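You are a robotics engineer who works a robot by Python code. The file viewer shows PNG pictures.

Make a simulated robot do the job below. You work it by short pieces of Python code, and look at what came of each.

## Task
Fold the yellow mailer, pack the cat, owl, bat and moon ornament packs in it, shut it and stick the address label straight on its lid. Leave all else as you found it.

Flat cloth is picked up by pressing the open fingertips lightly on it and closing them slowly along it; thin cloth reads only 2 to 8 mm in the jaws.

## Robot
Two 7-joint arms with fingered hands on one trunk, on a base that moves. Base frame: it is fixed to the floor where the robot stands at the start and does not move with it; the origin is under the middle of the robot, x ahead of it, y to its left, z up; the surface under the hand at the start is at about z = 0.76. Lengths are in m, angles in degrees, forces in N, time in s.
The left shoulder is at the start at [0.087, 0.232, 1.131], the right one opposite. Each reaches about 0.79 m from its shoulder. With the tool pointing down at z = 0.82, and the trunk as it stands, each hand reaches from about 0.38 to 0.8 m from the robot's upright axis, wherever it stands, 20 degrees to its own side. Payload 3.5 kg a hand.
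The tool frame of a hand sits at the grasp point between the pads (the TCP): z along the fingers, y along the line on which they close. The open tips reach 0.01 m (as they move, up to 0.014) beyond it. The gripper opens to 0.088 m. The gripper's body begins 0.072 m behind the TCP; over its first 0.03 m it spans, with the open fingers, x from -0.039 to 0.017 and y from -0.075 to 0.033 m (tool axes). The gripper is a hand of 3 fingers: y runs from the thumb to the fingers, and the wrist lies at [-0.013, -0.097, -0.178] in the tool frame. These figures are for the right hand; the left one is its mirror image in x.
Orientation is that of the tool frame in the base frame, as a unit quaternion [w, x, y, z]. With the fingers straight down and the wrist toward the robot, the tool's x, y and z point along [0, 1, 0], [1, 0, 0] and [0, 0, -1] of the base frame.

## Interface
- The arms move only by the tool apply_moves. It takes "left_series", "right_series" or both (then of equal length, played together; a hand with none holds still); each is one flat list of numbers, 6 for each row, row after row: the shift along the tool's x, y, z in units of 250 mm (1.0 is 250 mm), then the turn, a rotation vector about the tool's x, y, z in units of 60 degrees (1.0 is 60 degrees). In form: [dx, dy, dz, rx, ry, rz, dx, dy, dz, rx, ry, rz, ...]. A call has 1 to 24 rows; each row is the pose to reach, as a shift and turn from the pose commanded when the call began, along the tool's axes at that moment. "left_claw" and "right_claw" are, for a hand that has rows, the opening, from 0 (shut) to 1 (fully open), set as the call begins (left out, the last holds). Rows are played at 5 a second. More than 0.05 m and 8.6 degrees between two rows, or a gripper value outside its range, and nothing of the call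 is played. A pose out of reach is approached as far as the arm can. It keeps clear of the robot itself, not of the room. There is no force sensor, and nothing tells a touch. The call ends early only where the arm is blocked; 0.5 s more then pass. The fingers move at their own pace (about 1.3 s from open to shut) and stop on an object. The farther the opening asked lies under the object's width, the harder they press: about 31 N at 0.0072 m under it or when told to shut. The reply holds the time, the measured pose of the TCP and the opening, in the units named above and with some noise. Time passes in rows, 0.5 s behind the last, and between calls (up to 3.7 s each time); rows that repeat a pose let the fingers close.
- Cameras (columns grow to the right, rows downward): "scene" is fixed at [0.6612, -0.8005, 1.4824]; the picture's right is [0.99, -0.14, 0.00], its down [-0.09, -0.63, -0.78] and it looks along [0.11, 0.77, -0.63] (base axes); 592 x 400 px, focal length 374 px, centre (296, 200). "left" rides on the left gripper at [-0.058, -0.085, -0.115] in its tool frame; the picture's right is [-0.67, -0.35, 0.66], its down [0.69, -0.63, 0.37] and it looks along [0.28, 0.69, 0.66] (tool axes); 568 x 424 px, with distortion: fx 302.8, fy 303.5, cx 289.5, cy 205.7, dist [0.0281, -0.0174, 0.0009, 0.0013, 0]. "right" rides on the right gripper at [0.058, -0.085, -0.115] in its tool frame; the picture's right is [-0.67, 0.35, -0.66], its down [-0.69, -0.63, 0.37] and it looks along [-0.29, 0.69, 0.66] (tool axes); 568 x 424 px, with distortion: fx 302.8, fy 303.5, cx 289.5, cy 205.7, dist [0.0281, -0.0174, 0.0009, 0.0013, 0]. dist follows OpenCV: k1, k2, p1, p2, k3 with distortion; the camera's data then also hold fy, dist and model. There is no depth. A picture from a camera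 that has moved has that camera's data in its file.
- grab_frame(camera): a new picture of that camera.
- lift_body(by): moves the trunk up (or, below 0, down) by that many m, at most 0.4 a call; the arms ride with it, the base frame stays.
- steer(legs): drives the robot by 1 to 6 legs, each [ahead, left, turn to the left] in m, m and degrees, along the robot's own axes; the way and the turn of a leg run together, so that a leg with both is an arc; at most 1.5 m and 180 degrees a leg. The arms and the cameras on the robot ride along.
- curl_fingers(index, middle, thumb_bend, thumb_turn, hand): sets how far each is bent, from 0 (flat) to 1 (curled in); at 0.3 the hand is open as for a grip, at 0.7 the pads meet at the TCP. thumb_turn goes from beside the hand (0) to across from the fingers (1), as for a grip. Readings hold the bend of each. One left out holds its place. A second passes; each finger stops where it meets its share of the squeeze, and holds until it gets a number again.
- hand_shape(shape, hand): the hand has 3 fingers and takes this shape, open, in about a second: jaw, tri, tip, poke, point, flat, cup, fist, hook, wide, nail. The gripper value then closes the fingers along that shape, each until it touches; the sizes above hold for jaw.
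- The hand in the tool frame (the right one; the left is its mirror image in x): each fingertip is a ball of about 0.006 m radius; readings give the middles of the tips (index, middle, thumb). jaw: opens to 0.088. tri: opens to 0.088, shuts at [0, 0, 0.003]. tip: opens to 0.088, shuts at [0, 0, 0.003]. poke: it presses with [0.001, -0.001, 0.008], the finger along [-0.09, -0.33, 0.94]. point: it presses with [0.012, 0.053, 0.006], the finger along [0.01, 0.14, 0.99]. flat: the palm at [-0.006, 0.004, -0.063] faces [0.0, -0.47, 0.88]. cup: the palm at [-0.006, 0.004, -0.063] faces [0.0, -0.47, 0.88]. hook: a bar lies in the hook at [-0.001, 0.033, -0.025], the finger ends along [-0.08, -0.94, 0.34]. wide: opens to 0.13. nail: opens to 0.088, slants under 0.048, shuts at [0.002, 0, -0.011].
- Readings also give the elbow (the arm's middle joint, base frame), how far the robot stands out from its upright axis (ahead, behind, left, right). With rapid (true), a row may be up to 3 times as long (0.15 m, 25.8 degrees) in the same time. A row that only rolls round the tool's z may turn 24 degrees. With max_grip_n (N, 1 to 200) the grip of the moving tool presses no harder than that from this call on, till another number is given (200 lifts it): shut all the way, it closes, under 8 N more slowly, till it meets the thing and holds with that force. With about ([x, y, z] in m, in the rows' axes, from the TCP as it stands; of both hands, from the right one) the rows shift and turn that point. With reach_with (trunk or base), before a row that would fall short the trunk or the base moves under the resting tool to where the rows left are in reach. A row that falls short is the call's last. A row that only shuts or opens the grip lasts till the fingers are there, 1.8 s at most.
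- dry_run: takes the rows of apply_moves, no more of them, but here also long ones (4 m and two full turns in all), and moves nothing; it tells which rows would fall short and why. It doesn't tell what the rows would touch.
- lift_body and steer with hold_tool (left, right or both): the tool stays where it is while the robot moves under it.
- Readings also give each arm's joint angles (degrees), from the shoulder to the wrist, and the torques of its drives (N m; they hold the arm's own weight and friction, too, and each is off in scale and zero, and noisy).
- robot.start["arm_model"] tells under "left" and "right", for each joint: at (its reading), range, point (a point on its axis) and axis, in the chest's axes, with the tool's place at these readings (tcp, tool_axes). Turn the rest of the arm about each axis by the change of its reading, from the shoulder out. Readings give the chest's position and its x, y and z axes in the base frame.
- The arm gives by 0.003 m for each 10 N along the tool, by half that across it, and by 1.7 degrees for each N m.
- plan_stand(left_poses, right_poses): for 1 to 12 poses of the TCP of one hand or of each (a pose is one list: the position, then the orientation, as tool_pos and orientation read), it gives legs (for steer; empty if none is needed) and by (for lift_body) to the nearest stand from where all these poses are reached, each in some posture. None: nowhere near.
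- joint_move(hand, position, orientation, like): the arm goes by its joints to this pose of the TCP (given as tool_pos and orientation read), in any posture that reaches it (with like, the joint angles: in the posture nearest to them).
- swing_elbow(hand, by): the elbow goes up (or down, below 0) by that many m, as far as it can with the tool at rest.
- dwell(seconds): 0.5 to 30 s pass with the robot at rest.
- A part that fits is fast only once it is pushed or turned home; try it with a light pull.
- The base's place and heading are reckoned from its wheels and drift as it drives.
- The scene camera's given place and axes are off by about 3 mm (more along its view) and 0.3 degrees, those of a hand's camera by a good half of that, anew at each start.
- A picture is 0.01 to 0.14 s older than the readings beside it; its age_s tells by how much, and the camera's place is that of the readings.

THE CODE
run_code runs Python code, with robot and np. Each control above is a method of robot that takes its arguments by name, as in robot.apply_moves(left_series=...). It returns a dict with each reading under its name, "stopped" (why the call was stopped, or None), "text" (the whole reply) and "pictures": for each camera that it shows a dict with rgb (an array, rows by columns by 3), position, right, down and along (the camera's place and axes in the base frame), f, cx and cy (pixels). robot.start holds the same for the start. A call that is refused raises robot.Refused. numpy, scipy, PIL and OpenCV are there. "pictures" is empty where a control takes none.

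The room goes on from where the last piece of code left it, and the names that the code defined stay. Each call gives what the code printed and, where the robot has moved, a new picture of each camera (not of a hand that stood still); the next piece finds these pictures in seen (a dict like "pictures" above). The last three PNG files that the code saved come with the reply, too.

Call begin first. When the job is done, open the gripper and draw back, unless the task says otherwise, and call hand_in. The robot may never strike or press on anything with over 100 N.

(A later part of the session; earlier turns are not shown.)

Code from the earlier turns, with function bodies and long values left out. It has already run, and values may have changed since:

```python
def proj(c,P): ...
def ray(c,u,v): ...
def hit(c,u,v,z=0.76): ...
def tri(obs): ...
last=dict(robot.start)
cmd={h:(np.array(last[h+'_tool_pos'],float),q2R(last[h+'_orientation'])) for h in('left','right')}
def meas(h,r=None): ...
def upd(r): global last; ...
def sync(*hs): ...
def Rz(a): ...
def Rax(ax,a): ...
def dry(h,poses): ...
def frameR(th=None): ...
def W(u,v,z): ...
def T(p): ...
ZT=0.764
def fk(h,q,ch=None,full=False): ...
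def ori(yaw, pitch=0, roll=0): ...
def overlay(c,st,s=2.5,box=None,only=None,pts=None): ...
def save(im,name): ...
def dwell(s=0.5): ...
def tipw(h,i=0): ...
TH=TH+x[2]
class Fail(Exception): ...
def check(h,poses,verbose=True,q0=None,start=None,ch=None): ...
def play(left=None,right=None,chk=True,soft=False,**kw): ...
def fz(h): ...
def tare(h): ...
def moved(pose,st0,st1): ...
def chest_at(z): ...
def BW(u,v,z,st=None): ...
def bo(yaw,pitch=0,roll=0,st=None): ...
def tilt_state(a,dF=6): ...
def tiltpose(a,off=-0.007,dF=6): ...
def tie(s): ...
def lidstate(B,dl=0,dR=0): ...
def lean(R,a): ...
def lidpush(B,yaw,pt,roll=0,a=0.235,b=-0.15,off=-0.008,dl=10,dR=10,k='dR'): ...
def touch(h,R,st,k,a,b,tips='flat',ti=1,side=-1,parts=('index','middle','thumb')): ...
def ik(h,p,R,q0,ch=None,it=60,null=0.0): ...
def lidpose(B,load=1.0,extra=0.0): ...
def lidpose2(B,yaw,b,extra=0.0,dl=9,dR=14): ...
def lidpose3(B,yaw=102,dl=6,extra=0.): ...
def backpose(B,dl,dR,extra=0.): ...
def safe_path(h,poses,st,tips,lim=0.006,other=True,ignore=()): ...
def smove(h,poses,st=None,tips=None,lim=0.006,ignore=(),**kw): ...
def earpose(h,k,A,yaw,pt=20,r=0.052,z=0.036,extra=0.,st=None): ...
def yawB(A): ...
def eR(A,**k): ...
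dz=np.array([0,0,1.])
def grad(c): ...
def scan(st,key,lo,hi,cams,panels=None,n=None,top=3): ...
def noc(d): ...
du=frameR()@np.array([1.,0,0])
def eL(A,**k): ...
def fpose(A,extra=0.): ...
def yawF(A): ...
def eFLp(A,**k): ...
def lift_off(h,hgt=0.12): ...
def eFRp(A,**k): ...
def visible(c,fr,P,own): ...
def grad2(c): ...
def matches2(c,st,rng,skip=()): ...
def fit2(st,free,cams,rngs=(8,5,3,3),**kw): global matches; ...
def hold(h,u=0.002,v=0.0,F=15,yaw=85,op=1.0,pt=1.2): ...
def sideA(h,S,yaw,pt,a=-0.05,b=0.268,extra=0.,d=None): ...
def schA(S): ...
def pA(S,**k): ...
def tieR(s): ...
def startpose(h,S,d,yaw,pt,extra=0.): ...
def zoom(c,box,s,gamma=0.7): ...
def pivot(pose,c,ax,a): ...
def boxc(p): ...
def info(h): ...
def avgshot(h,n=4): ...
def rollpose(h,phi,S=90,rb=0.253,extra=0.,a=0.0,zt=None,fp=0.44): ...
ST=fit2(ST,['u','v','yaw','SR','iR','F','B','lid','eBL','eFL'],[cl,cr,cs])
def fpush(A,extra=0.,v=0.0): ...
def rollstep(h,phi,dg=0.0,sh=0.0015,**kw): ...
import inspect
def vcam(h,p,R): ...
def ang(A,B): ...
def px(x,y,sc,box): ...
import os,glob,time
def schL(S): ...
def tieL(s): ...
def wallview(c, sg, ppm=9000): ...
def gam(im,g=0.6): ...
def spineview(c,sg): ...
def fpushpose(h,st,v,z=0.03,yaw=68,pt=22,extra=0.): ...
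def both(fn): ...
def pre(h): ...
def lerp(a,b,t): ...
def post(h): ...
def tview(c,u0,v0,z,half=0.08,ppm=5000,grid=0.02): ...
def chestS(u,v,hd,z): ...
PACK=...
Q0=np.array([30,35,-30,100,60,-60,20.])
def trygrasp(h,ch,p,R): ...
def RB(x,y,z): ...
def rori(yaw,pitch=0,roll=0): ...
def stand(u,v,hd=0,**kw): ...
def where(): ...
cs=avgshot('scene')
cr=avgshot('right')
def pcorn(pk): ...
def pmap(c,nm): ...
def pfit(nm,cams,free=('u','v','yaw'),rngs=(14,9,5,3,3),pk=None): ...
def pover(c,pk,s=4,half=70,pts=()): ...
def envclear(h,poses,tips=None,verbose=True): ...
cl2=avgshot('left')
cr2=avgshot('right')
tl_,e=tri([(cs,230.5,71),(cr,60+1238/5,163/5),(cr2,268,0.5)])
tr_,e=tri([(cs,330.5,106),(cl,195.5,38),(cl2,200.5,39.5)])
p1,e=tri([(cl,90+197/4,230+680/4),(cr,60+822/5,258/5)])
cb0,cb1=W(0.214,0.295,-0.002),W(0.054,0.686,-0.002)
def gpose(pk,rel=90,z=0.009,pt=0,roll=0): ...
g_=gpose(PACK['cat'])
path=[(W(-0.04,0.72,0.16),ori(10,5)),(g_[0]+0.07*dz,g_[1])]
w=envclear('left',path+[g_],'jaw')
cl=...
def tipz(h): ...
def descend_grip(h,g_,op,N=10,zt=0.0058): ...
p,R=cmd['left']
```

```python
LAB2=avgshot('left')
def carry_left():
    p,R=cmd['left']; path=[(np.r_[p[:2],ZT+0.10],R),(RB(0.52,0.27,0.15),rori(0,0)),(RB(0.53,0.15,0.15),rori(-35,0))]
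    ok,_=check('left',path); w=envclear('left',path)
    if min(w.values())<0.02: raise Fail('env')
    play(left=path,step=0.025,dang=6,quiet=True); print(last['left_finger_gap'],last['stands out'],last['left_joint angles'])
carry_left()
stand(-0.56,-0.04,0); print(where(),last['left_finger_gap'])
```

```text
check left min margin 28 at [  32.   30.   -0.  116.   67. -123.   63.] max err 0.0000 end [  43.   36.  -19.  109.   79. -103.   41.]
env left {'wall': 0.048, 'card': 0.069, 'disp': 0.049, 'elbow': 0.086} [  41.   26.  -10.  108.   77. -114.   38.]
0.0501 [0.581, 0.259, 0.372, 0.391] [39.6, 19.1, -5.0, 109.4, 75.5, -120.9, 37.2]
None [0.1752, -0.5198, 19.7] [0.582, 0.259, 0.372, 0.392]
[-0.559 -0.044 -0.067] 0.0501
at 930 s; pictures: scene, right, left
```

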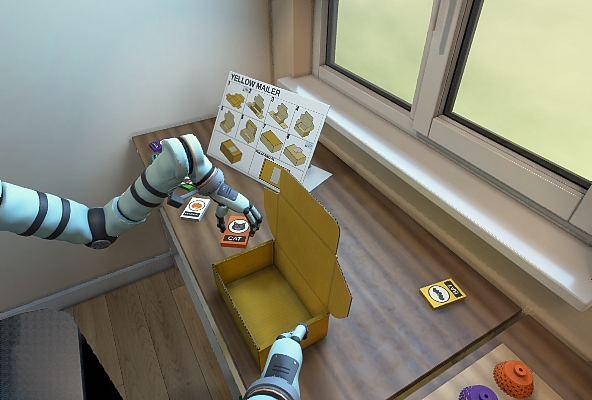

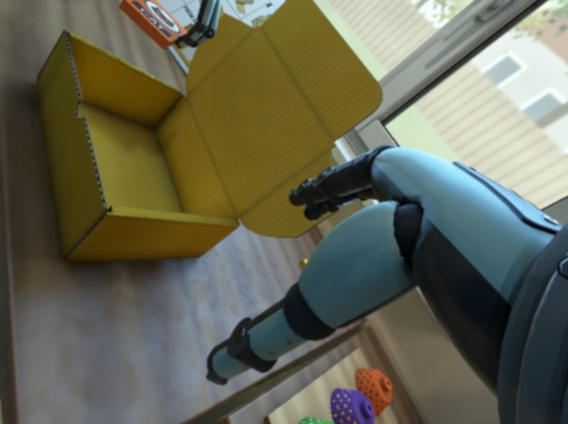

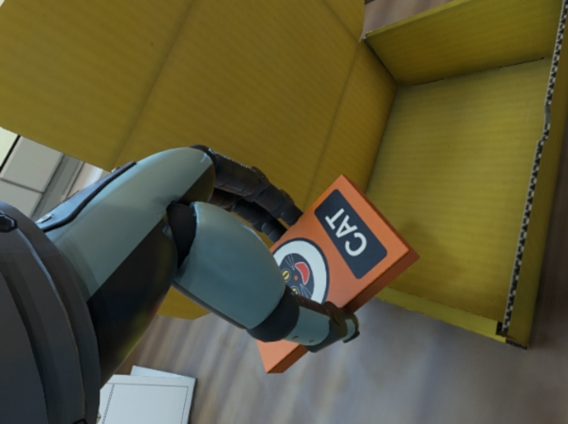

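```python
def refit(cams=None,free=('u','v','yaw'),rngs=(12,8,5,3)):
    cams=cams or [avgshot('left',3),avgshot('right',3)]
    s=fit2(ST,list(free),cams,rngs=rngs); ST.update({k:s[k] for k in free}); return cams
def place(h,u,v,level,yaw,op=0.068/0.088,ztip=0.0052):
    R=bo(yaw,0); k=h[0]+'c'; zt=ztip+0.002+level*0.0125+0.0004; tl=np.array(last[h+'_fingertips'])*[1 if h=='right' else -1,1,1]
    z0=zt+tl[:,2].mean()
    smove(h,[(BW(u,v,0.125),R),(BW(u,v,z0+0.008),R)],tips=tl,quiet=True,lim=0.004,step=0.02,dang=6); dwell(0.5)
    e=BW(u,v,0)-meas(h)[0]; e[2]=zt-tipz(h)[:,2].mean()
    play(**{h:[(cmd[h][0]+e,R)]},step=0.003,quiet=True); dwell(0.5); print('tips',[boxc(tipw(h,i)).round(4).tolist() for i in range(3)],last[h+'_finger_gap'])
    play(**{h:[cmd[h]]*3,k:op},quiet=True); dwell(0.5)
    p=cmd[h][0]; play(**{h:[(p+0.02*dz,R)]},step=0.006,quiet=True); play(**{h:[(np.r_[p[:2],ZT+0.13],R)]},quiet=True)
cams=refit(); save(np.hstack([overlay(k,ST,1.5) for k in cams]),'a.png')
place('left',0.005,-0.045,0,-90)
```

```text
fit n=586 med 0.72 u=-25.6(0.1) v=-14.1(0.1) yaw=2.8(0.1)
tips [[0.0008, -0.0737, 0.0096], [0.0167, -0.0749, 0.0102], [0.0076, -0.0117, 0.0092]] 0.0498
at 940 s; pictures: scene, left, a.png
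```

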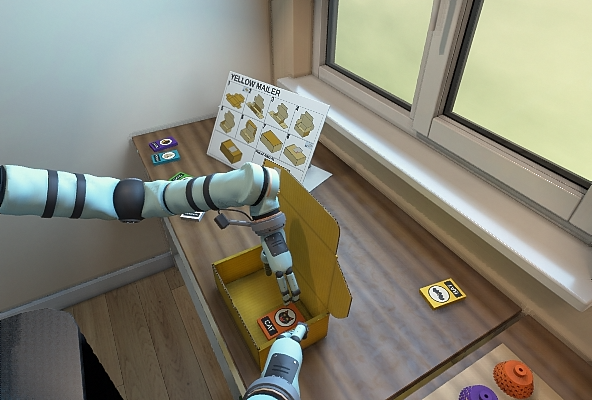

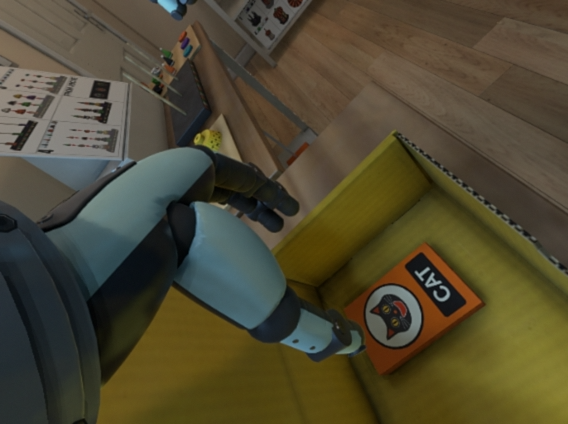

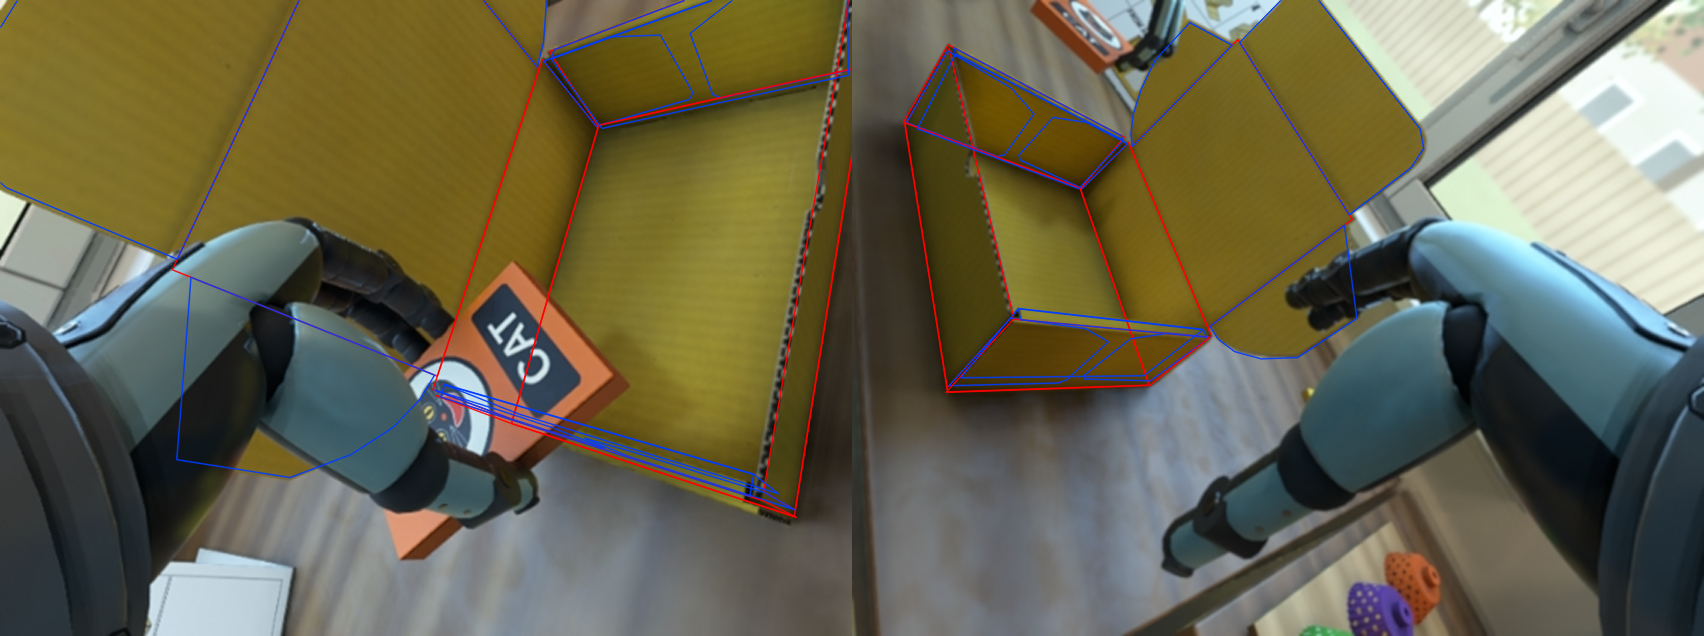

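```python
def to_carry():
    path=[(RB(0.53,0.15,0.15),rori(-35,0))]; smove('left',path,quiet=True,step=0.025,dang=6); print(last['stands out'],last['left_joint angles'])
def hover(h,nm,rel=90,hgt=0.07,via=(),**kw):
    g_=gpose(PACK[nm],rel,**kw); path=list(via)+[(g_[0]+hgt*dz,g_[1])]
    ok,_=check(h,path+[g_]); w=envclear(h,path+[g_],'jaw')
    if min(w.values())<0.02 or not ok: raise Fail('env')
    play(**{h:path,h[0]+'c':1.0},step=0.025,dang=6,quiet=True); print(T(np.array(last[h+'_elbow'])).round(3),last[h+'_joint angles'])
    c=avgshot(h); PACK[nm]=pfit(nm,[c],rngs=(14,9,6,3,3)); save(overlay(c,ST,2,only=[],pts=list(pcorn(PACK[nm]))),'a.png'); return c
to_carry(); stand(-0.61,0.24,0); print(where())
cl=hover('left','owl')
```

```text
[0.592, 0.259, 0.471, 0.391] [45.3, 40.3, -22.9, 107.9, 80.1, -98.1, 41.3]
None [0.0291, -0.2716, 19.7] [0.593, 0.246, 0.469, 0.393]
[-0.613  0.239 -0.067]
check left min margin 34 at [ 41.  45. -25. 110.  69. -97.  61.] max err 0.0000 end [ 34.  44. -30.  94.  45. -96.  99.]
env left {'wall': 0.343, 'card': 0.103, 'disp': 0.274, 'elbow': 0.208} [ 32.  40. -25.  94.  43. -98.  95.]
[-0.396  0.648  0.176] [33.7, 40.0, -17.0, 102.3, 51.8, -113.1, 96.0]
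owl n 128 med 0.24 {'u': np.float64(-65.2), 'v': np.float64(551.4), 'yaw': np.float64(-57.2)}
at 947 s; pictures: scene, right, left, a.png
```

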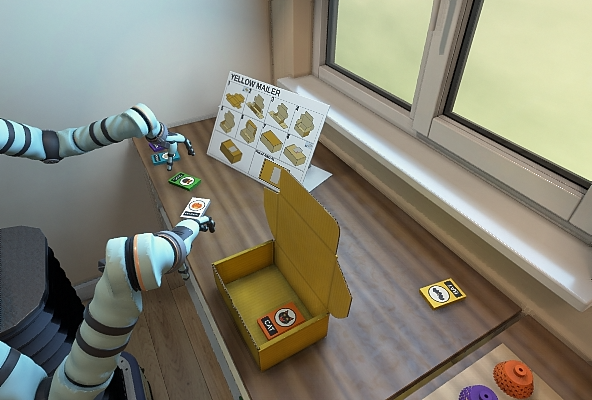

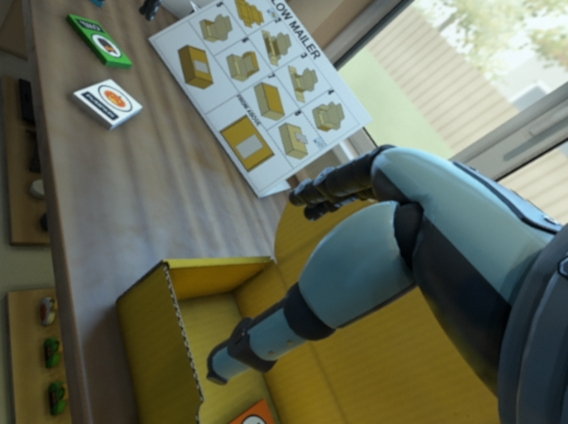

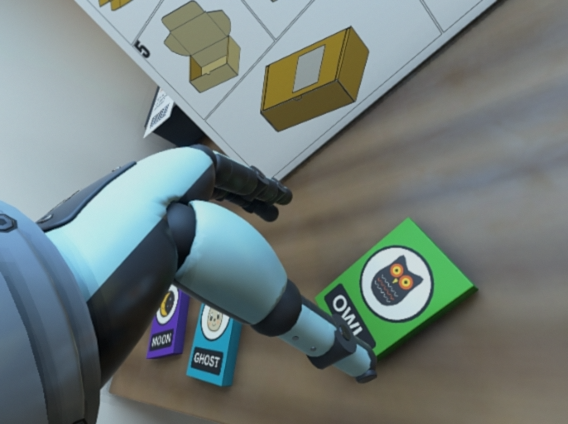

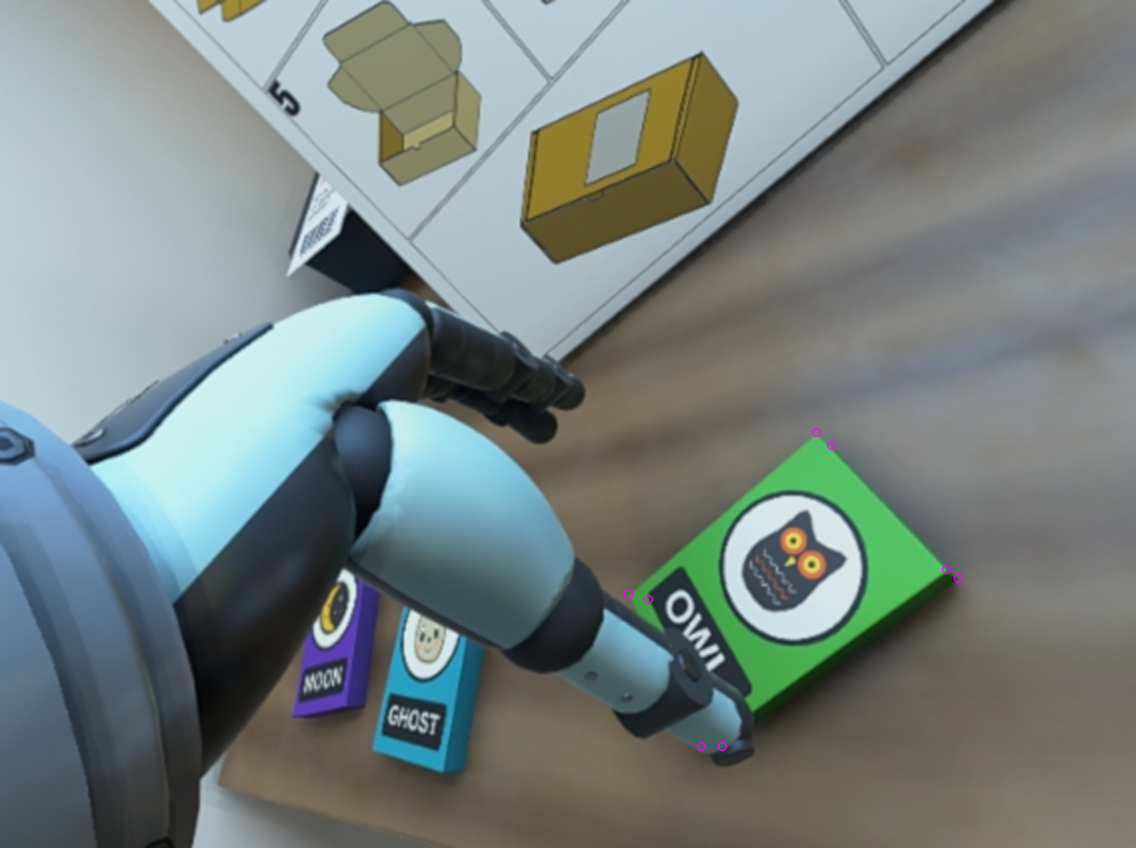

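```python
descend_grip('left',gpose(PACK['owl']),0.078/0.088); zt_=tipz('left')[:,2].mean()
p,R=cmd['left']; play(left=[(p+0.03*dz,R)],step=0.006,quiet=True); dwell(0.5); print(last['left_finger_gap'])
if not 0.044<last['left_finger_gap']<0.058: raise Fail('grip')
carry_left(); stand(-0.56,-0.04,0); print(where(),last['left_finger_gap'])
cams=refit(); save(np.hstack([overlay(k,ST,1.5) for k in cams]),'a.png')
place('left',0.005,0.043,0,-90,ztip=zt_-0.001)
```

```text
tips [[-0.0243, 0.5715, 0.0049], [-0.0328, 0.5829, 0.0049], [-0.1032, 0.5262, 0.0059]]
gap 0.0515 [[-0.0345, 0.5651, 0.0041], [-0.0424, 0.5767, 0.0051], [-0.0909, 0.5347, 0.005]]
0.0499
check left min margin 29 at [  36.   53.  -18.  115.   72. -103.   73.] max err 0.0000 end [ 49.  47. -31. 108.  81. -90.  43.]
env left {'wall': 0.351, 'card': 0.135, 'disp': 0.286, 'elbow': 0.188} [ 45.  41. -24. 108.  80. -97.  41.]
0.0499 [0.589, 0.247, 0.46, 0.391] [43.7, 37.4, -19.9, 108.2, 79.0, -101.0, 40.2]
None [0.1773, -0.5198, 19.4] [0.589, 0.26, 0.461, 0.391]
[-0.557 -0.044 -0.367] 0.0499
fit n=550 med 0.77 u=-28.5(0.1) v=-15.3(0.2) yaw=2.6(0.1)
tips [[-0.0002, 0.0113, 0.0075], [0.014, 0.0103, 0.0074], [0.0041, 0.0736, 0.0072]] 0.051
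at 971 s; pictures: scene, right, left, a.png
```

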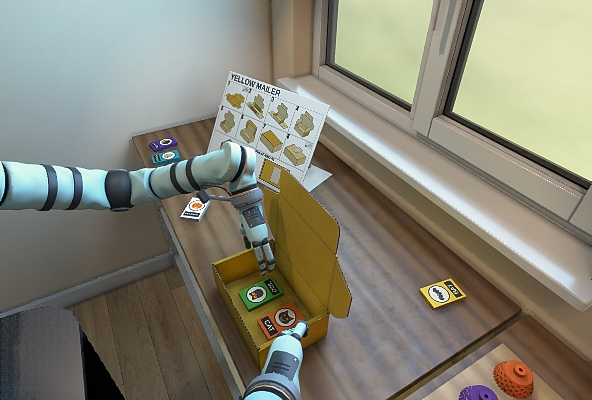

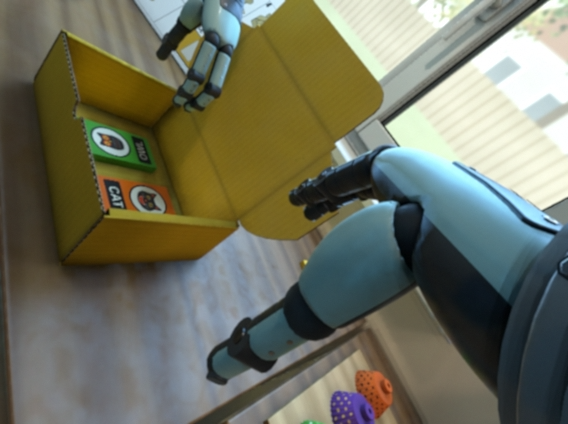

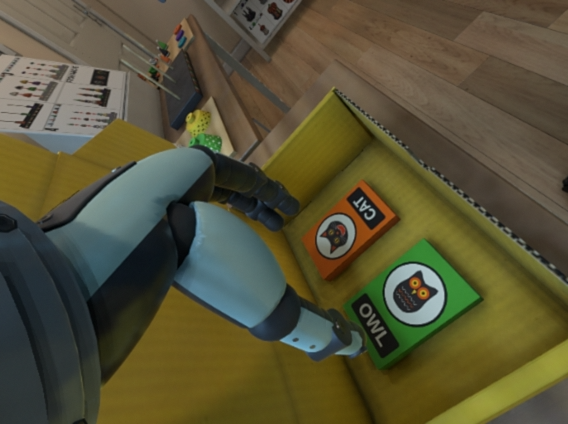

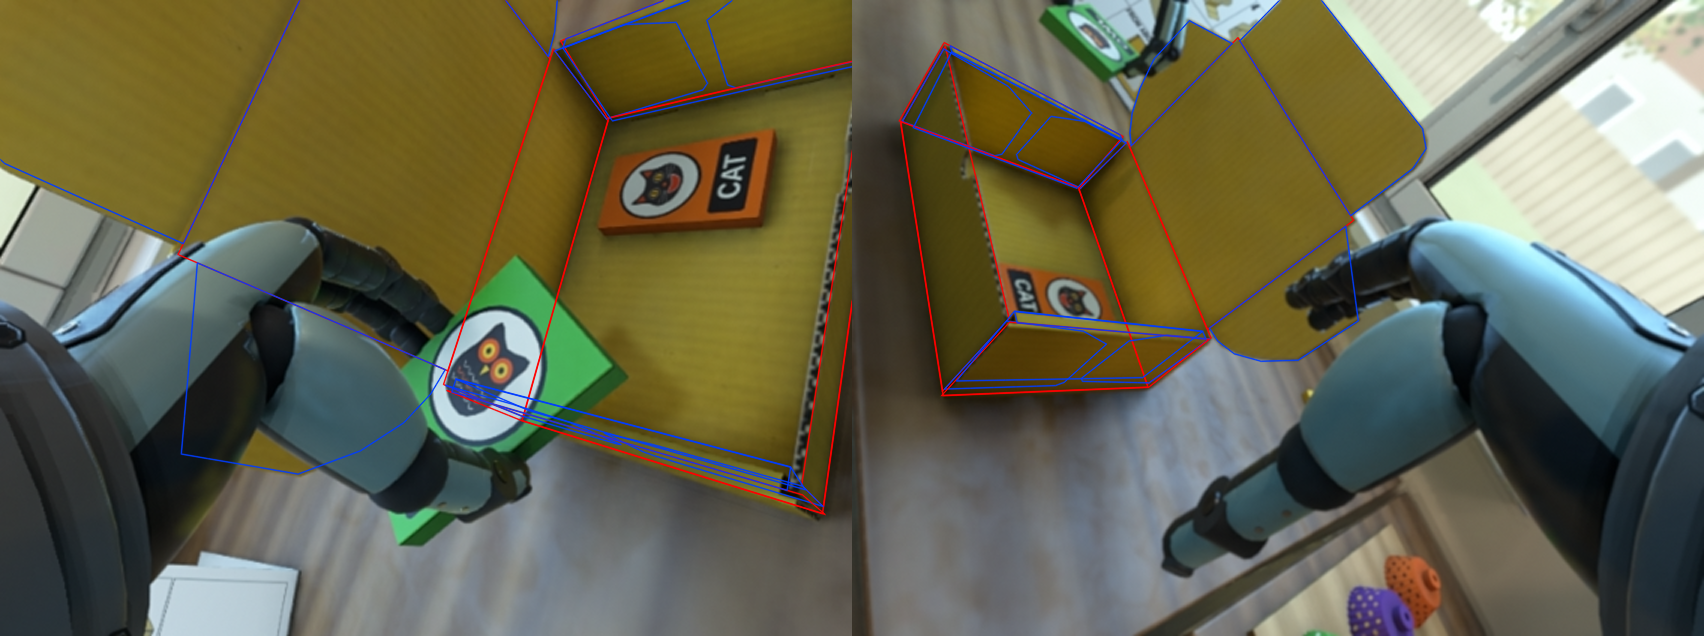

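```python
cs=avgshot('scene'); cr=avgshot('right')
save(zoom(cs,(380,150,592,400),5),'a.png'); save(zoom(cr,(280,0,568,300),4),'b.png')
pk=PACK['bat']=pfit('bat',[cs],rngs=(5,3,2,2))
for roll in(0,-15,-25,15):
    out=[]
    for sd in[(u,v,hd,z) for u in(-0.5,-0.46) for v in(-0.2,-0.1) for hd in(0,12) for z in(1.144,1.04)]:
        R=Rax(du*0+np.cross(dz,Rz(pk['yaw'])@du),roll)@ori(pk['yaw']+90,0)
        b=trygrasp('right',chestS(*sd),W(pk['u'],pk['v'],0.007),R)
        if b: out.append((round(b[0]),sd,b[1].round(0).tolist(),b[2].round(2).tolist()))
    print('roll',roll,'wrist',T(W(pk['u'],pk['v'],0.007)+R@np.array([-.013,-.097,-.178])).round(3))
    for o in sorted(out,reverse=True)[:4]: print('  ',o)
```

```text
bat n 38 med 0.76 {'u': np.float64(360.3), 'v': np.float64(-165.3), 'yaw': np.float64(-6.5)}
roll 0 wrist [ 0.362 -0.263  0.185]
roll -15 wrist [ 0.316 -0.258  0.182]
roll -25 wrist [ 0.286 -0.254  0.174]
roll 15 wrist [ 0.408 -0.268  0.176]
at 971 s; pictures: a.png, b.png
```

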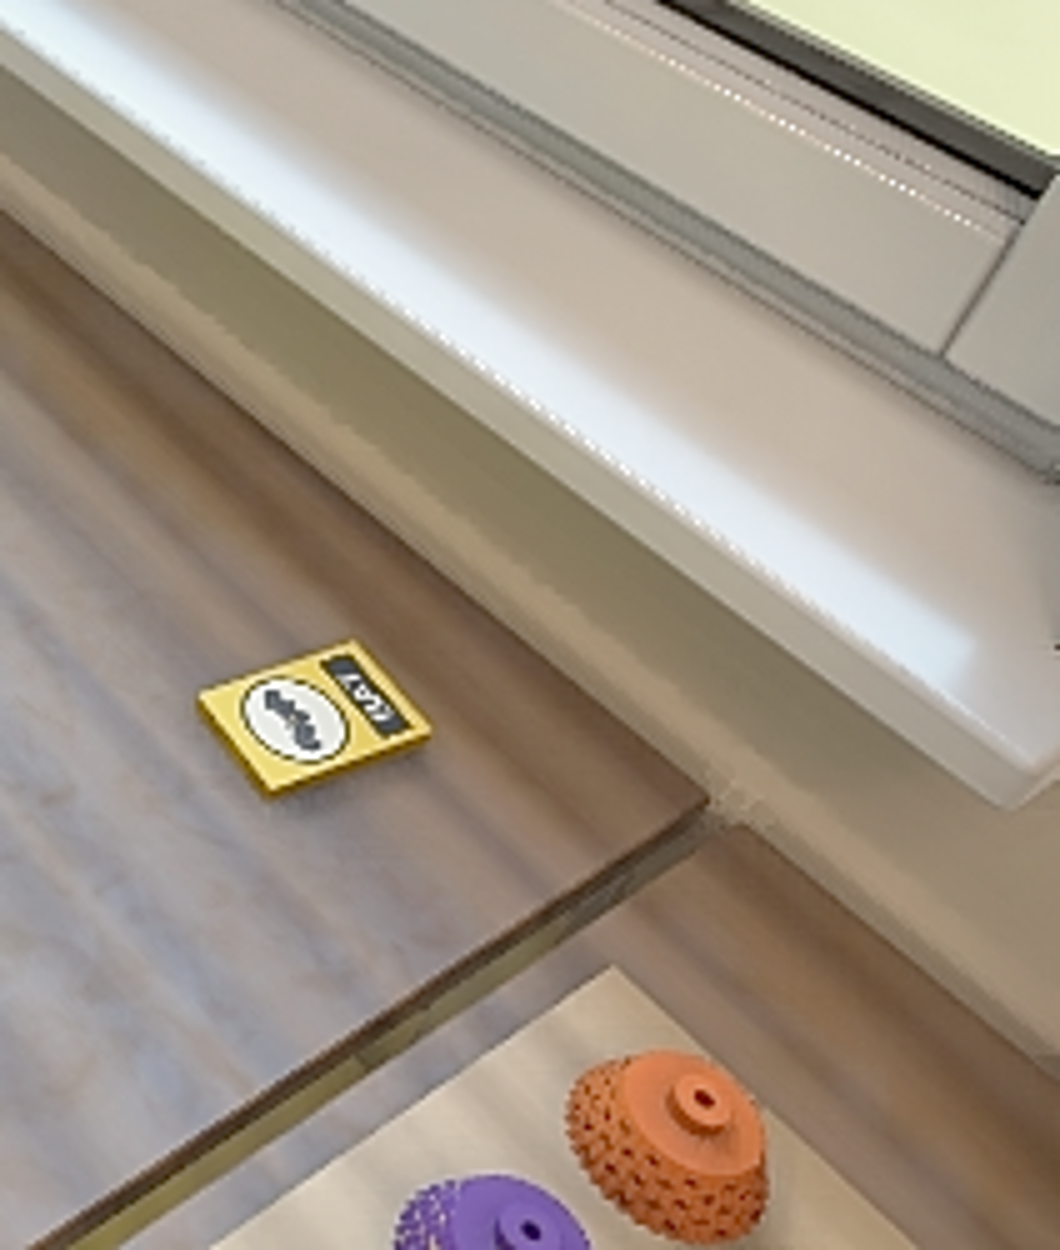

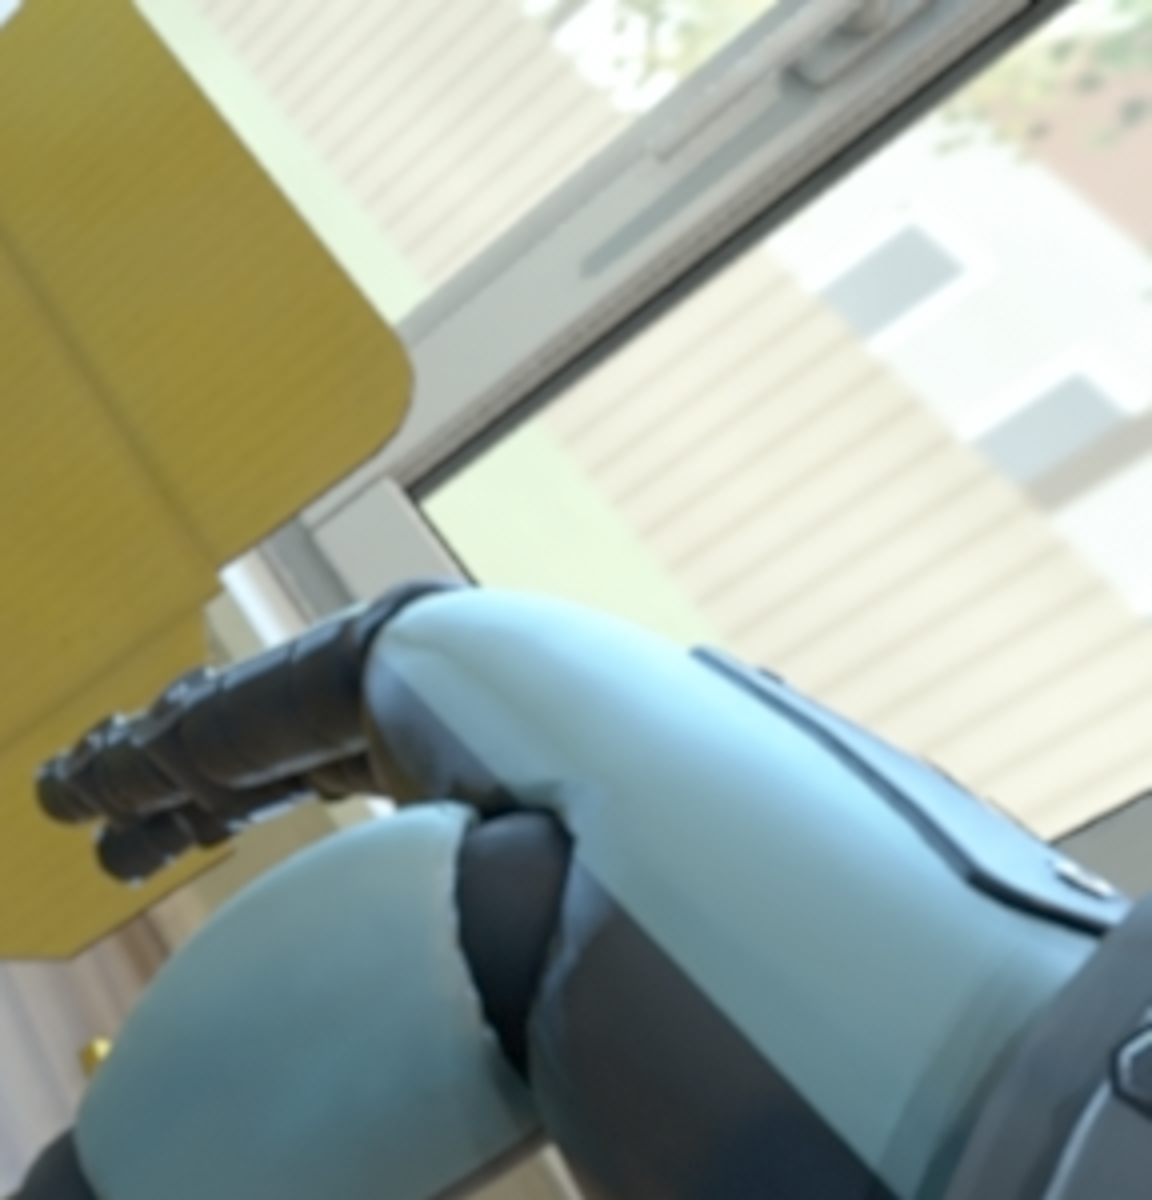

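```python
to_carry()
ims=[]; VB=[]
for po in[(RB(0.47,-0.22,0.16),rori(120,-5)),(RB(0.40,-0.38,0.12),rori(130,-5))]:
    ok,_=check('right',[po]); smove('right',[po],quiet=True); dwell(0.5); c=avgshot('right'); VB.append(c)
    pts_=[RB(x,y,z-ZT) for x in(0.27,) for y in(-0.25,0,0.25) for z in(0,0.2)]
    ims.append(overlay(c,ST,1.5,only=[],pts=pts_))
save(np.hstack(ims),'a.png')
```

```text
[0.592, 0.26, 0.46, 0.391] [44.9, 37.8, -21.4, 107.8, 79.1, -100.1, 41.3]
check right min margin 20 at [  58.   55.  -37.   90.  144. -119.  -37.] max err 0.0000 end [  58.   55.  -37.   90.  144. -119.  -37.]
check right min margin 12 at [  42.   77.  -36.   92.  152. -119.  -68.] max err 0.0000 end [  42.   77.  -36.   92.  152. -119.  -68.]
at 979 s; pictures: scene, right, left, a.png
```

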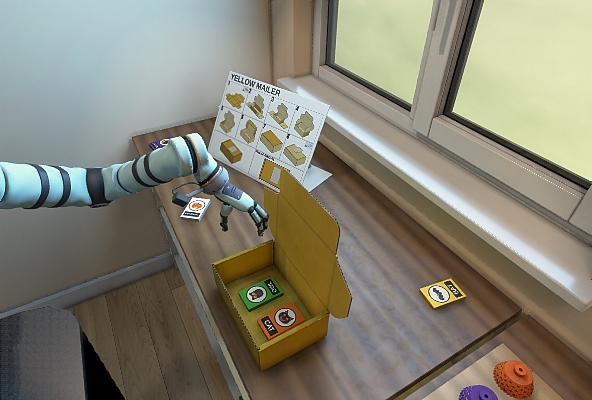

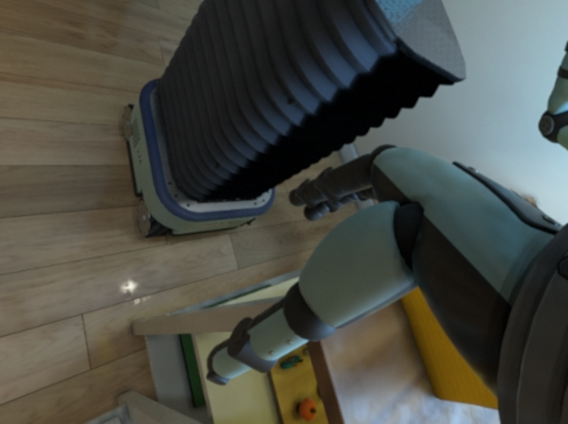

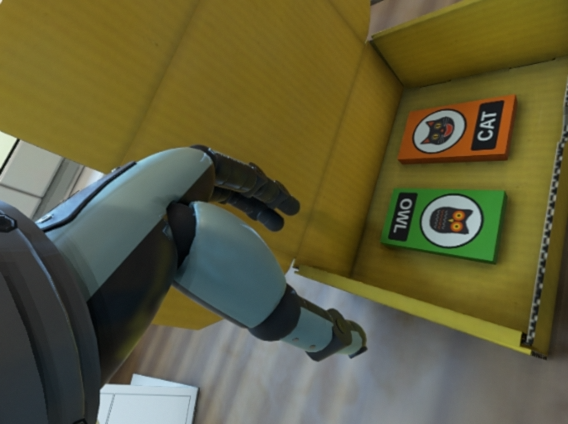

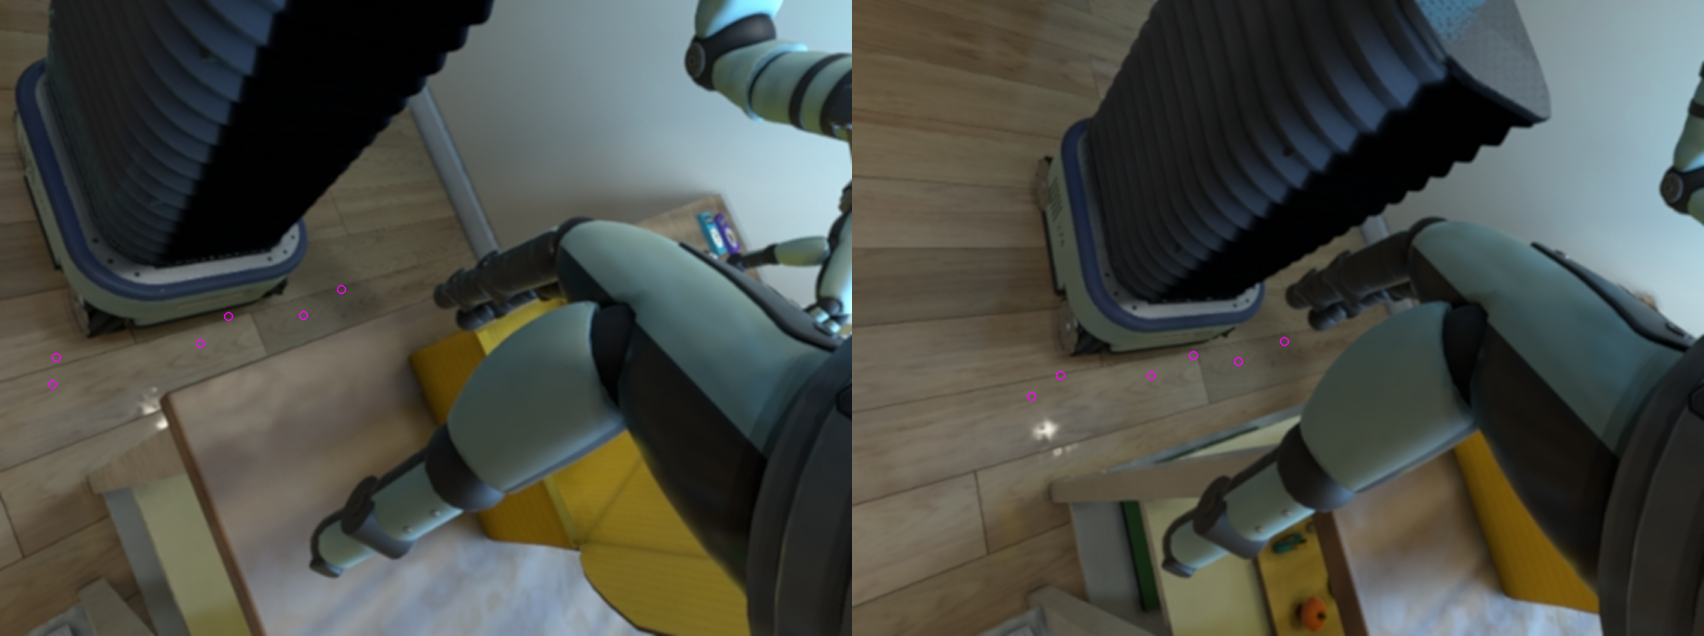

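```python
def robc(p):
    x0,y0,h0=last['robot x, y, heading']; return Rz(-h0)@(p-np.array([x0,y0,0]))
a_,b_=VB
for nm,pa,pb in[('FR wheel',(90,337),(1072-852,355)),('table foot',(90,482),(1052-852,488))]:
    print(nm,robc(hit(a_,pa[0]/1.5,pa[1]/1.5,0)).round(3),robc(hit(b_,pb[0]/1.5,pb[1]/1.5,0)).round(3),T(hit(b_,pb[0]/1.5,pb[1]/1.5,0)).round(3))
print('FL wheel',robc(hit(a_,285/1.5,293/1.5,0)).round(3),'RR wheel',robc(hit(b_,(1038-852)/1.5,160/1.5,0)).round(3))
p_,e=tri([(a_,138/1.5,273/1.5),(b_,(1143-852)/1.5,313/1.5)]); print('screw',robc(p_).round(3),e)
for z in(p_[2],): print('rim',[robc(hit(a_,x/1.5,y/1.5,z)).round(3) for x,y in[(75,262),(100,290),(150,302),(280,275),(305,250)]])
print('trunk top corner',[robc(hit(b_,x/1.5,y/1.5,z)).round(3) for z in(0.72,0.76,0.8) for x,y in[(1547-852,118),(1447-852,58)]])
c=avgshot('scene'); print('scene',[robc(hit(c,70,309,z)).round(3) for z in(0.72,0.76,0.8)])
print([robc(tri([(b_,x/1.5,y/1.5),(c,X,Y)])[0]).round(3) for (x,y),(X,Y) in[((1547-852,112),(71,310))]])
```

```text
FR wheel [ 0.202 -0.177  0.   ] [ 0.198 -0.165  0.   ] [-0.36  -0.21  -0.764]
table foot [ 0.455 -0.245  0.   ] [ 0.448 -0.238  0.   ] [-0.111 -0.285 -0.764]
FL wheel [0.202 0.225 0.   ] RR wheel [-0.265 -0.167  0.   ]
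screw [ 0.205 -0.142  0.316] [0.002221552642995272, 0.002221552642995197]
rim [array([ 0.174, -0.208,  0.316]), array([ 0.219, -0.192,  0.316]), array([ 0.249, -0.14 ,  0.316]), array([0.246, 0.065, 0.316]), array([0.208, 0.13 , 0.316])]
trunk top corner [array([-0.146,  0.914,  0.72 ]), array([-0.141,  0.371,  0.72 ]), array([-0.068,  0.719,  0.76 ]), array([-0.064,  0.252,  0.76 ]), array([0.009, 0.524, 0.8  ]), array([0.013, 0.133, 0.8  ])]
scene [array([0.13 , 0.278, 0.72 ]), array([0.143, 0.241, 0.76 ]), array([0.155, 0.204, 0.8  ])]
[array([0.175, 0.115, 0.887])]
at 979 s; pictures: none, as the robot has not moved
```

```python
def baseclear(u,v,hd):
    a=np.radians(np.arange(0,360,5)); P=np.c_[np.where(np.cos(a)>0,0.17,-0.18)+0.08*np.cos(a),np.sign(np.sin(a))*0.13+0.08*np.sin(a)]
    P=np.vstack([np.linspace(P[i],P[(i+1)%len(P)],6) for i in range(len(P))])
    Q=P@Rz(hd)[:2,:2].T+[u,v]; return np.hypot(np.maximum(0,-0.132-0.039*Q[:,1]-Q[:,0]),np.maximum(0,-0.3-Q[:,1])).min()
def leanR(pk,rel,roll): return Rax(Rz(pk['yaw']+rel)@du,roll)@ori(pk['yaw']+rel,0)
t0=time.time()
for roll in(0,-15):
    out=[]; R=leanR(pk,90,roll)
    for sd in[(u,v,hd,z) for u in(-0.47,-0.44) for v in(-0.3,-0.2,-0.1) for hd in(20,40,60) for z in(1.06,0.99)]:
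        bc=baseclear(*sd[:3])
        if bc<0.035: continue
        ch_=chestS(*sd); sh_=fk('right',Q0,ch_,True)[2][1]; wr=W(pk['u'],pk['v'],0.007)+R@np.array([-.013,-.097,-.178])
        if np.linalg.norm(wr-sh_)>0.585: continue
        b=trygrasp('right',ch_,W(pk['u'],pk['v'],0.007),R)
        if b: out.append((round(b[0]),sd,round(bc,3),b[1].round(0).tolist(),b[2].round(2).tolist(),T(sh_).round(2).tolist()))
    print('roll',roll,'wrist',T(wr).round(3))
    for o in sorted(out,reverse=True)[:7]: print('  ',o)
print(time.time()-t0)
```

```text
roll 0 wrist [ 0.362 -0.263  0.185]
   (45, (-0.44, -0.3, 60, 1.06), np.float64(0.039), [34.0, 63.0, 15.0, 47.0, 106.0, -91.0, -33.0], [0.09, -0.37, 0.18], [-0.18, -0.34, 0.29])
   (42, (-0.44, -0.2, 60, 1.06), np.float64(0.035), [20.0, 65.0, 29.0, 49.0, 112.0, -97.0, -38.0], [0.08, -0.32, 0.17], [-0.18, -0.24, 0.29])
   (40, (-0.44, -0.3, 60, 0.99), np.float64(0.039), [29.0, 71.0, 21.0, 59.0, 115.0, -97.0, -21.0], [0.11, -0.39, 0.13], [-0.17, -0.32, 0.21])
   (38, (-0.47, -0.3, 60, 0.99), np.float64(0.069), [42.0, 71.0, 18.0, 43.0, 111.0, -101.0, -29.0], [0.09, -0.35, 0.14], [-0.2, -0.32, 0.21])
   (37, (-0.47, -0.2, 60, 0.99), np.float64(0.065), [27.0, 73.0, 34.0, 43.0, 117.0, -109.0, -34.0], [0.08, -0.3, 0.14], [-0.2, -0.22, 0.21])
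   (31, (-0.44, -0.2, 60, 0.99), np.float64(0.035), [13.0, 71.0, 38.0, 59.0, 121.0, -105.0, -27.0], [0.09, -0.34, 0.13], [-0.17, -0.22, 0.21])
   (13, (-0.47, -0.1, 60, 0.99), np.float64(0.061), [23.0, 78.0, 47.0, 27.0, 115.0, -118.0, -45.0], [0.08, -0.22, 0.17], [-0.2, -0.12, 0.21])
roll -15 wrist [ 0.316 -0.258  0.182]
   (58, (-0.44, -0.3, 60, 1.06), np.float64(0.039), [20.0, 65.0, 14.0, 68.0, 97.0, -72.0, -33.0], [0.08, -0.42, 0.16], [-0.18, -0.34, 0.29])
   (55, (-0.47, -0.2, 40, 0.99), np.float64(0.052), [54.0, 61.0, 0.0, 59.0, 100.0, -88.0, -35.0], [0.06, -0.37, 0.12], [-0.23, -0.31, 0.21])
   (53, (-0.47, -0.2, 60, 1.06), np.float64(0.065), [14.0, 64.0, 29.0, 57.0, 103.0, -81.0, -48.0], [0.04, -0.34, 0.17], [-0.21, -0.24, 0.29])
   (53, (-0.47, -0.3, 60, 1.06), np.float64(0.069), [29.0, 63.0, 14.0, 55.0, 96.0, -75.0, -41.0], [0.06, -0.39, 0.17], [-0.21, -0.34, 0.29])
   (52, (-0.47, -0.3, 60, 0.99), np.float64(0.069), [24.0, 71.0, 22.0, 66.0, 103.0, -82.0, -30.0], [0.07, -0.4, 0.13], [-0.2, -0.32, 0.21])
   (51, (-0.44, -0.2, 60, 1.06), np.float64(0.035), [4.0, 63.0, 30.0, 69.0, 104.0, -77.0, -41.0], [0.05, -0.38, 0.16], [-0.18, -0.24, 0.29])
   (49, (-0.44, -0.3, 60, 0.99), np.float64(0.039), [15.0, 72.0, 24.0, 77.0, 103.0, -79.0, -24.0], [0.09, -0.43, 0.13], [-0.17, -0.32, 0.21])
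3.120575428009033
at 979 s; pictures: none, as the robot has not moved
```

```python
p_,e=tri([(cs,380+705/5,150+1100/5),(cr,374,384)]); print('cup top',T(p_).round(3),e)
smove('right',[(RB(0.42,-0.36,0.20),rori(80,5))],quiet=True)
stand(-0.64,-0.32,0)
po=(RB(0.25,-0.52,0.21),rori(25,0)); check('right',[po]); play(right=[po],dang=6,quiet=False)
stand(-0.64,-0.32,60); print(where(),T(meas('right')[0]).round(3),T(meas('left')[0]).round(3),T(np.array(last['right_elbow'])).round(3))
```

```text
cup top [ 0.36  -0.377  0.005] [0.0038705486310185813, 0.0038705486310185253]
None [0.1922, -0.811, 20.1] [0.593, 0.258, 0.459, 0.591]
check right min margin 21 at [ 10.  76.   9. 103. 143. -97. -27.] max err 0.0000 end [ -34.   56.   61.  117.  129. -100.   -2.]
  right T [-0.3918 -0.8437  0.209 ] err mm [-2.9 -1.8 -1. ] ang 0.3 gap 0.0824 J [-39, 57, 61, 117, 129, -94, -6]
None [0.1927, -0.8046, 80.6] [0.593, 0.256, 0.458, 0.63]
[-0.639 -0.317 60.833] [-0.063 -0.355  0.209] [-0.509  0.216  0.15 ] [-0.255 -0.644  0.299]
at 990 s; pictures: scene, right, left
```

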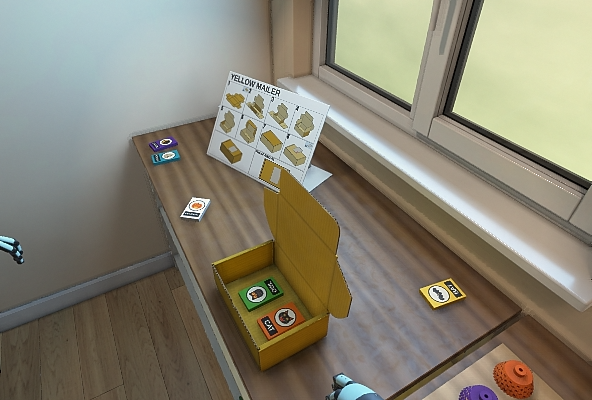

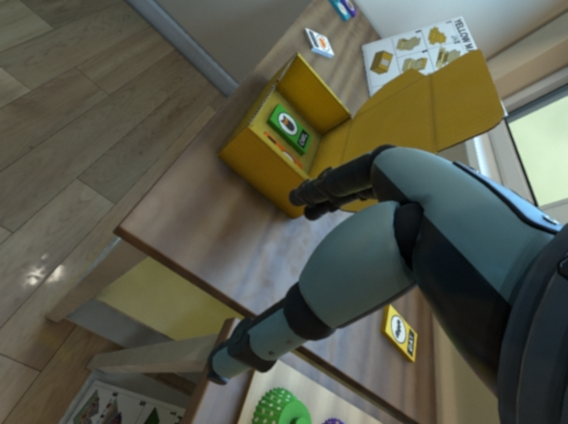

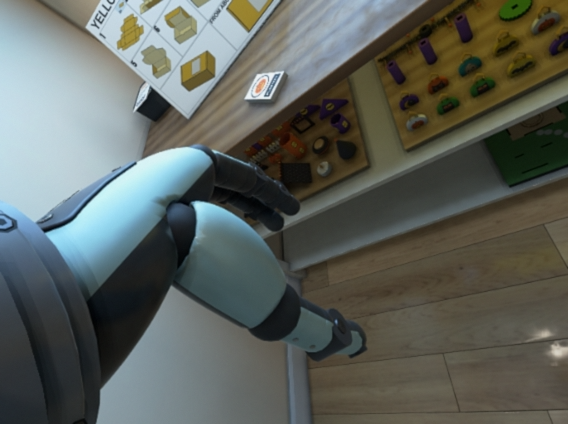

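```python
stand(-0.46,-0.32,60.8); print(where(),baseclear(*where()))
r=upd(robot.lift_body(by=-0.07)); sync(); print(r['stopped'],r['chest position'],T(meas('right')[0]).round(3),T(meas('left')[0]).round(3),T(np.array(last['right_elbow'])).round(3))
cr=avgshot('right'); pk=PACK['bat']=pfit('bat',[cr],rngs=(10,6,3,3)); cams=refit([cr])
Rg=leanR(pk,90,-8); gp=W(pk['u'],pk['v'],0.009)
path=[(W(0.24,-0.27,0.12),Rg),(gp+0.06*dz,Rg)]
check('right',path+[(gp,Rg)]); safe_path('right',path,ST,'jaw',0.03); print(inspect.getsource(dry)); dry(right=path+[(gp,Rg)])
save(overlay(cr,ST,2,pts=list(pcorn(pk))),'a.png')
```

```text
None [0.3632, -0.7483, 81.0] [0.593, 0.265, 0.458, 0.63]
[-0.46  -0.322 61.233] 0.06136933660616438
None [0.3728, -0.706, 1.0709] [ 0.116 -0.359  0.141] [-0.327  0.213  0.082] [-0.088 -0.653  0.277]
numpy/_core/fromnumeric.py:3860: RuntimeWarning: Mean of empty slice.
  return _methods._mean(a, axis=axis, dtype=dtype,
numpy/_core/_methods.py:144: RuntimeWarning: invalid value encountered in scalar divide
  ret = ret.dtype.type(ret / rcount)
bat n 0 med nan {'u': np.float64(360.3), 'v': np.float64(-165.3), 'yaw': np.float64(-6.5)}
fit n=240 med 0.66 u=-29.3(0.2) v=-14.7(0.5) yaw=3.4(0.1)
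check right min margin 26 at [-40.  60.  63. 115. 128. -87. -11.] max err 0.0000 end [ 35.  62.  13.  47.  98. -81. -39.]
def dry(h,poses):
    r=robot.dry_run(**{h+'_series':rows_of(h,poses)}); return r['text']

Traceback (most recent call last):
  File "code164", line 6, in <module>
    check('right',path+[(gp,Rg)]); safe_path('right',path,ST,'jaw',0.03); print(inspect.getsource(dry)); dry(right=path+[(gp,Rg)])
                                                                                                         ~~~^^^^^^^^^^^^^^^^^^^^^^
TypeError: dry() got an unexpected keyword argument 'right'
at 994 s; pictures: scene, right, left
```

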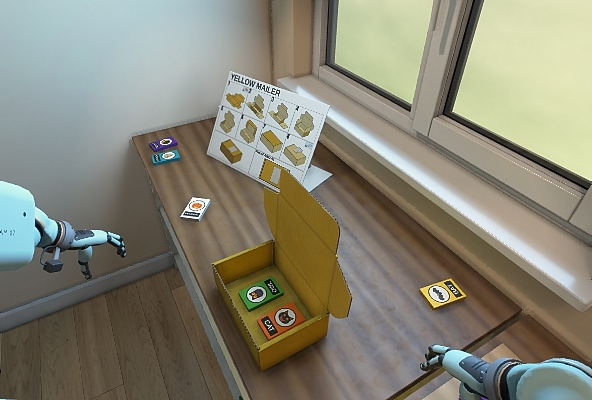

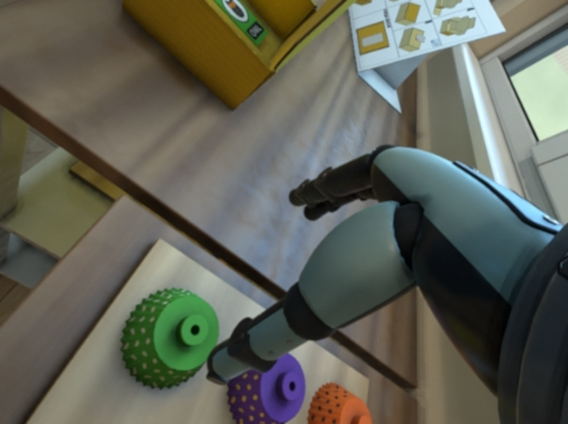

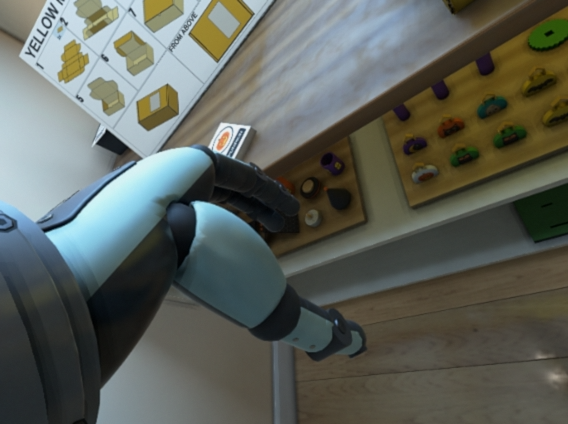

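```python
def xsec(c,x,y):
    Rr_=Rz(-(TH+2.2)); o_=Rr_@(np.array(c['position'])-W(0,0,0)); d_=Rr_@ray(c,x,y); return o_[[0,2]],d_[[0,2]]
def cross2(a,b):
    t=np.linalg.solve(np.c_[a[1],-b[1]],b[0]-a[0]); return a[0]+a[1]*t[0]
print('sill',cross2(xsec(cs,583,311.6),xsec(cr,457,100)),cross2(xsec(cs,586,304),xsec(cr,470,100)))
save(zoom(cr,(400,0,568,200),5),'b.png')
print([l for l in dry('right',path+[(gp,Rg)]).split('\n')][:6])
```

```text
sill [0.46691709 0.1132751 ] [0.45150556 0.14608125]
['every row is in reach', 'right fingertips at the last pose, as now bent (base frame): [[1.068, -0.277, 0.769], [1.082, -0.271, 0.77], [1.096, -0.372, 0.772]]']
at 994 s; pictures: scene, b.png
```

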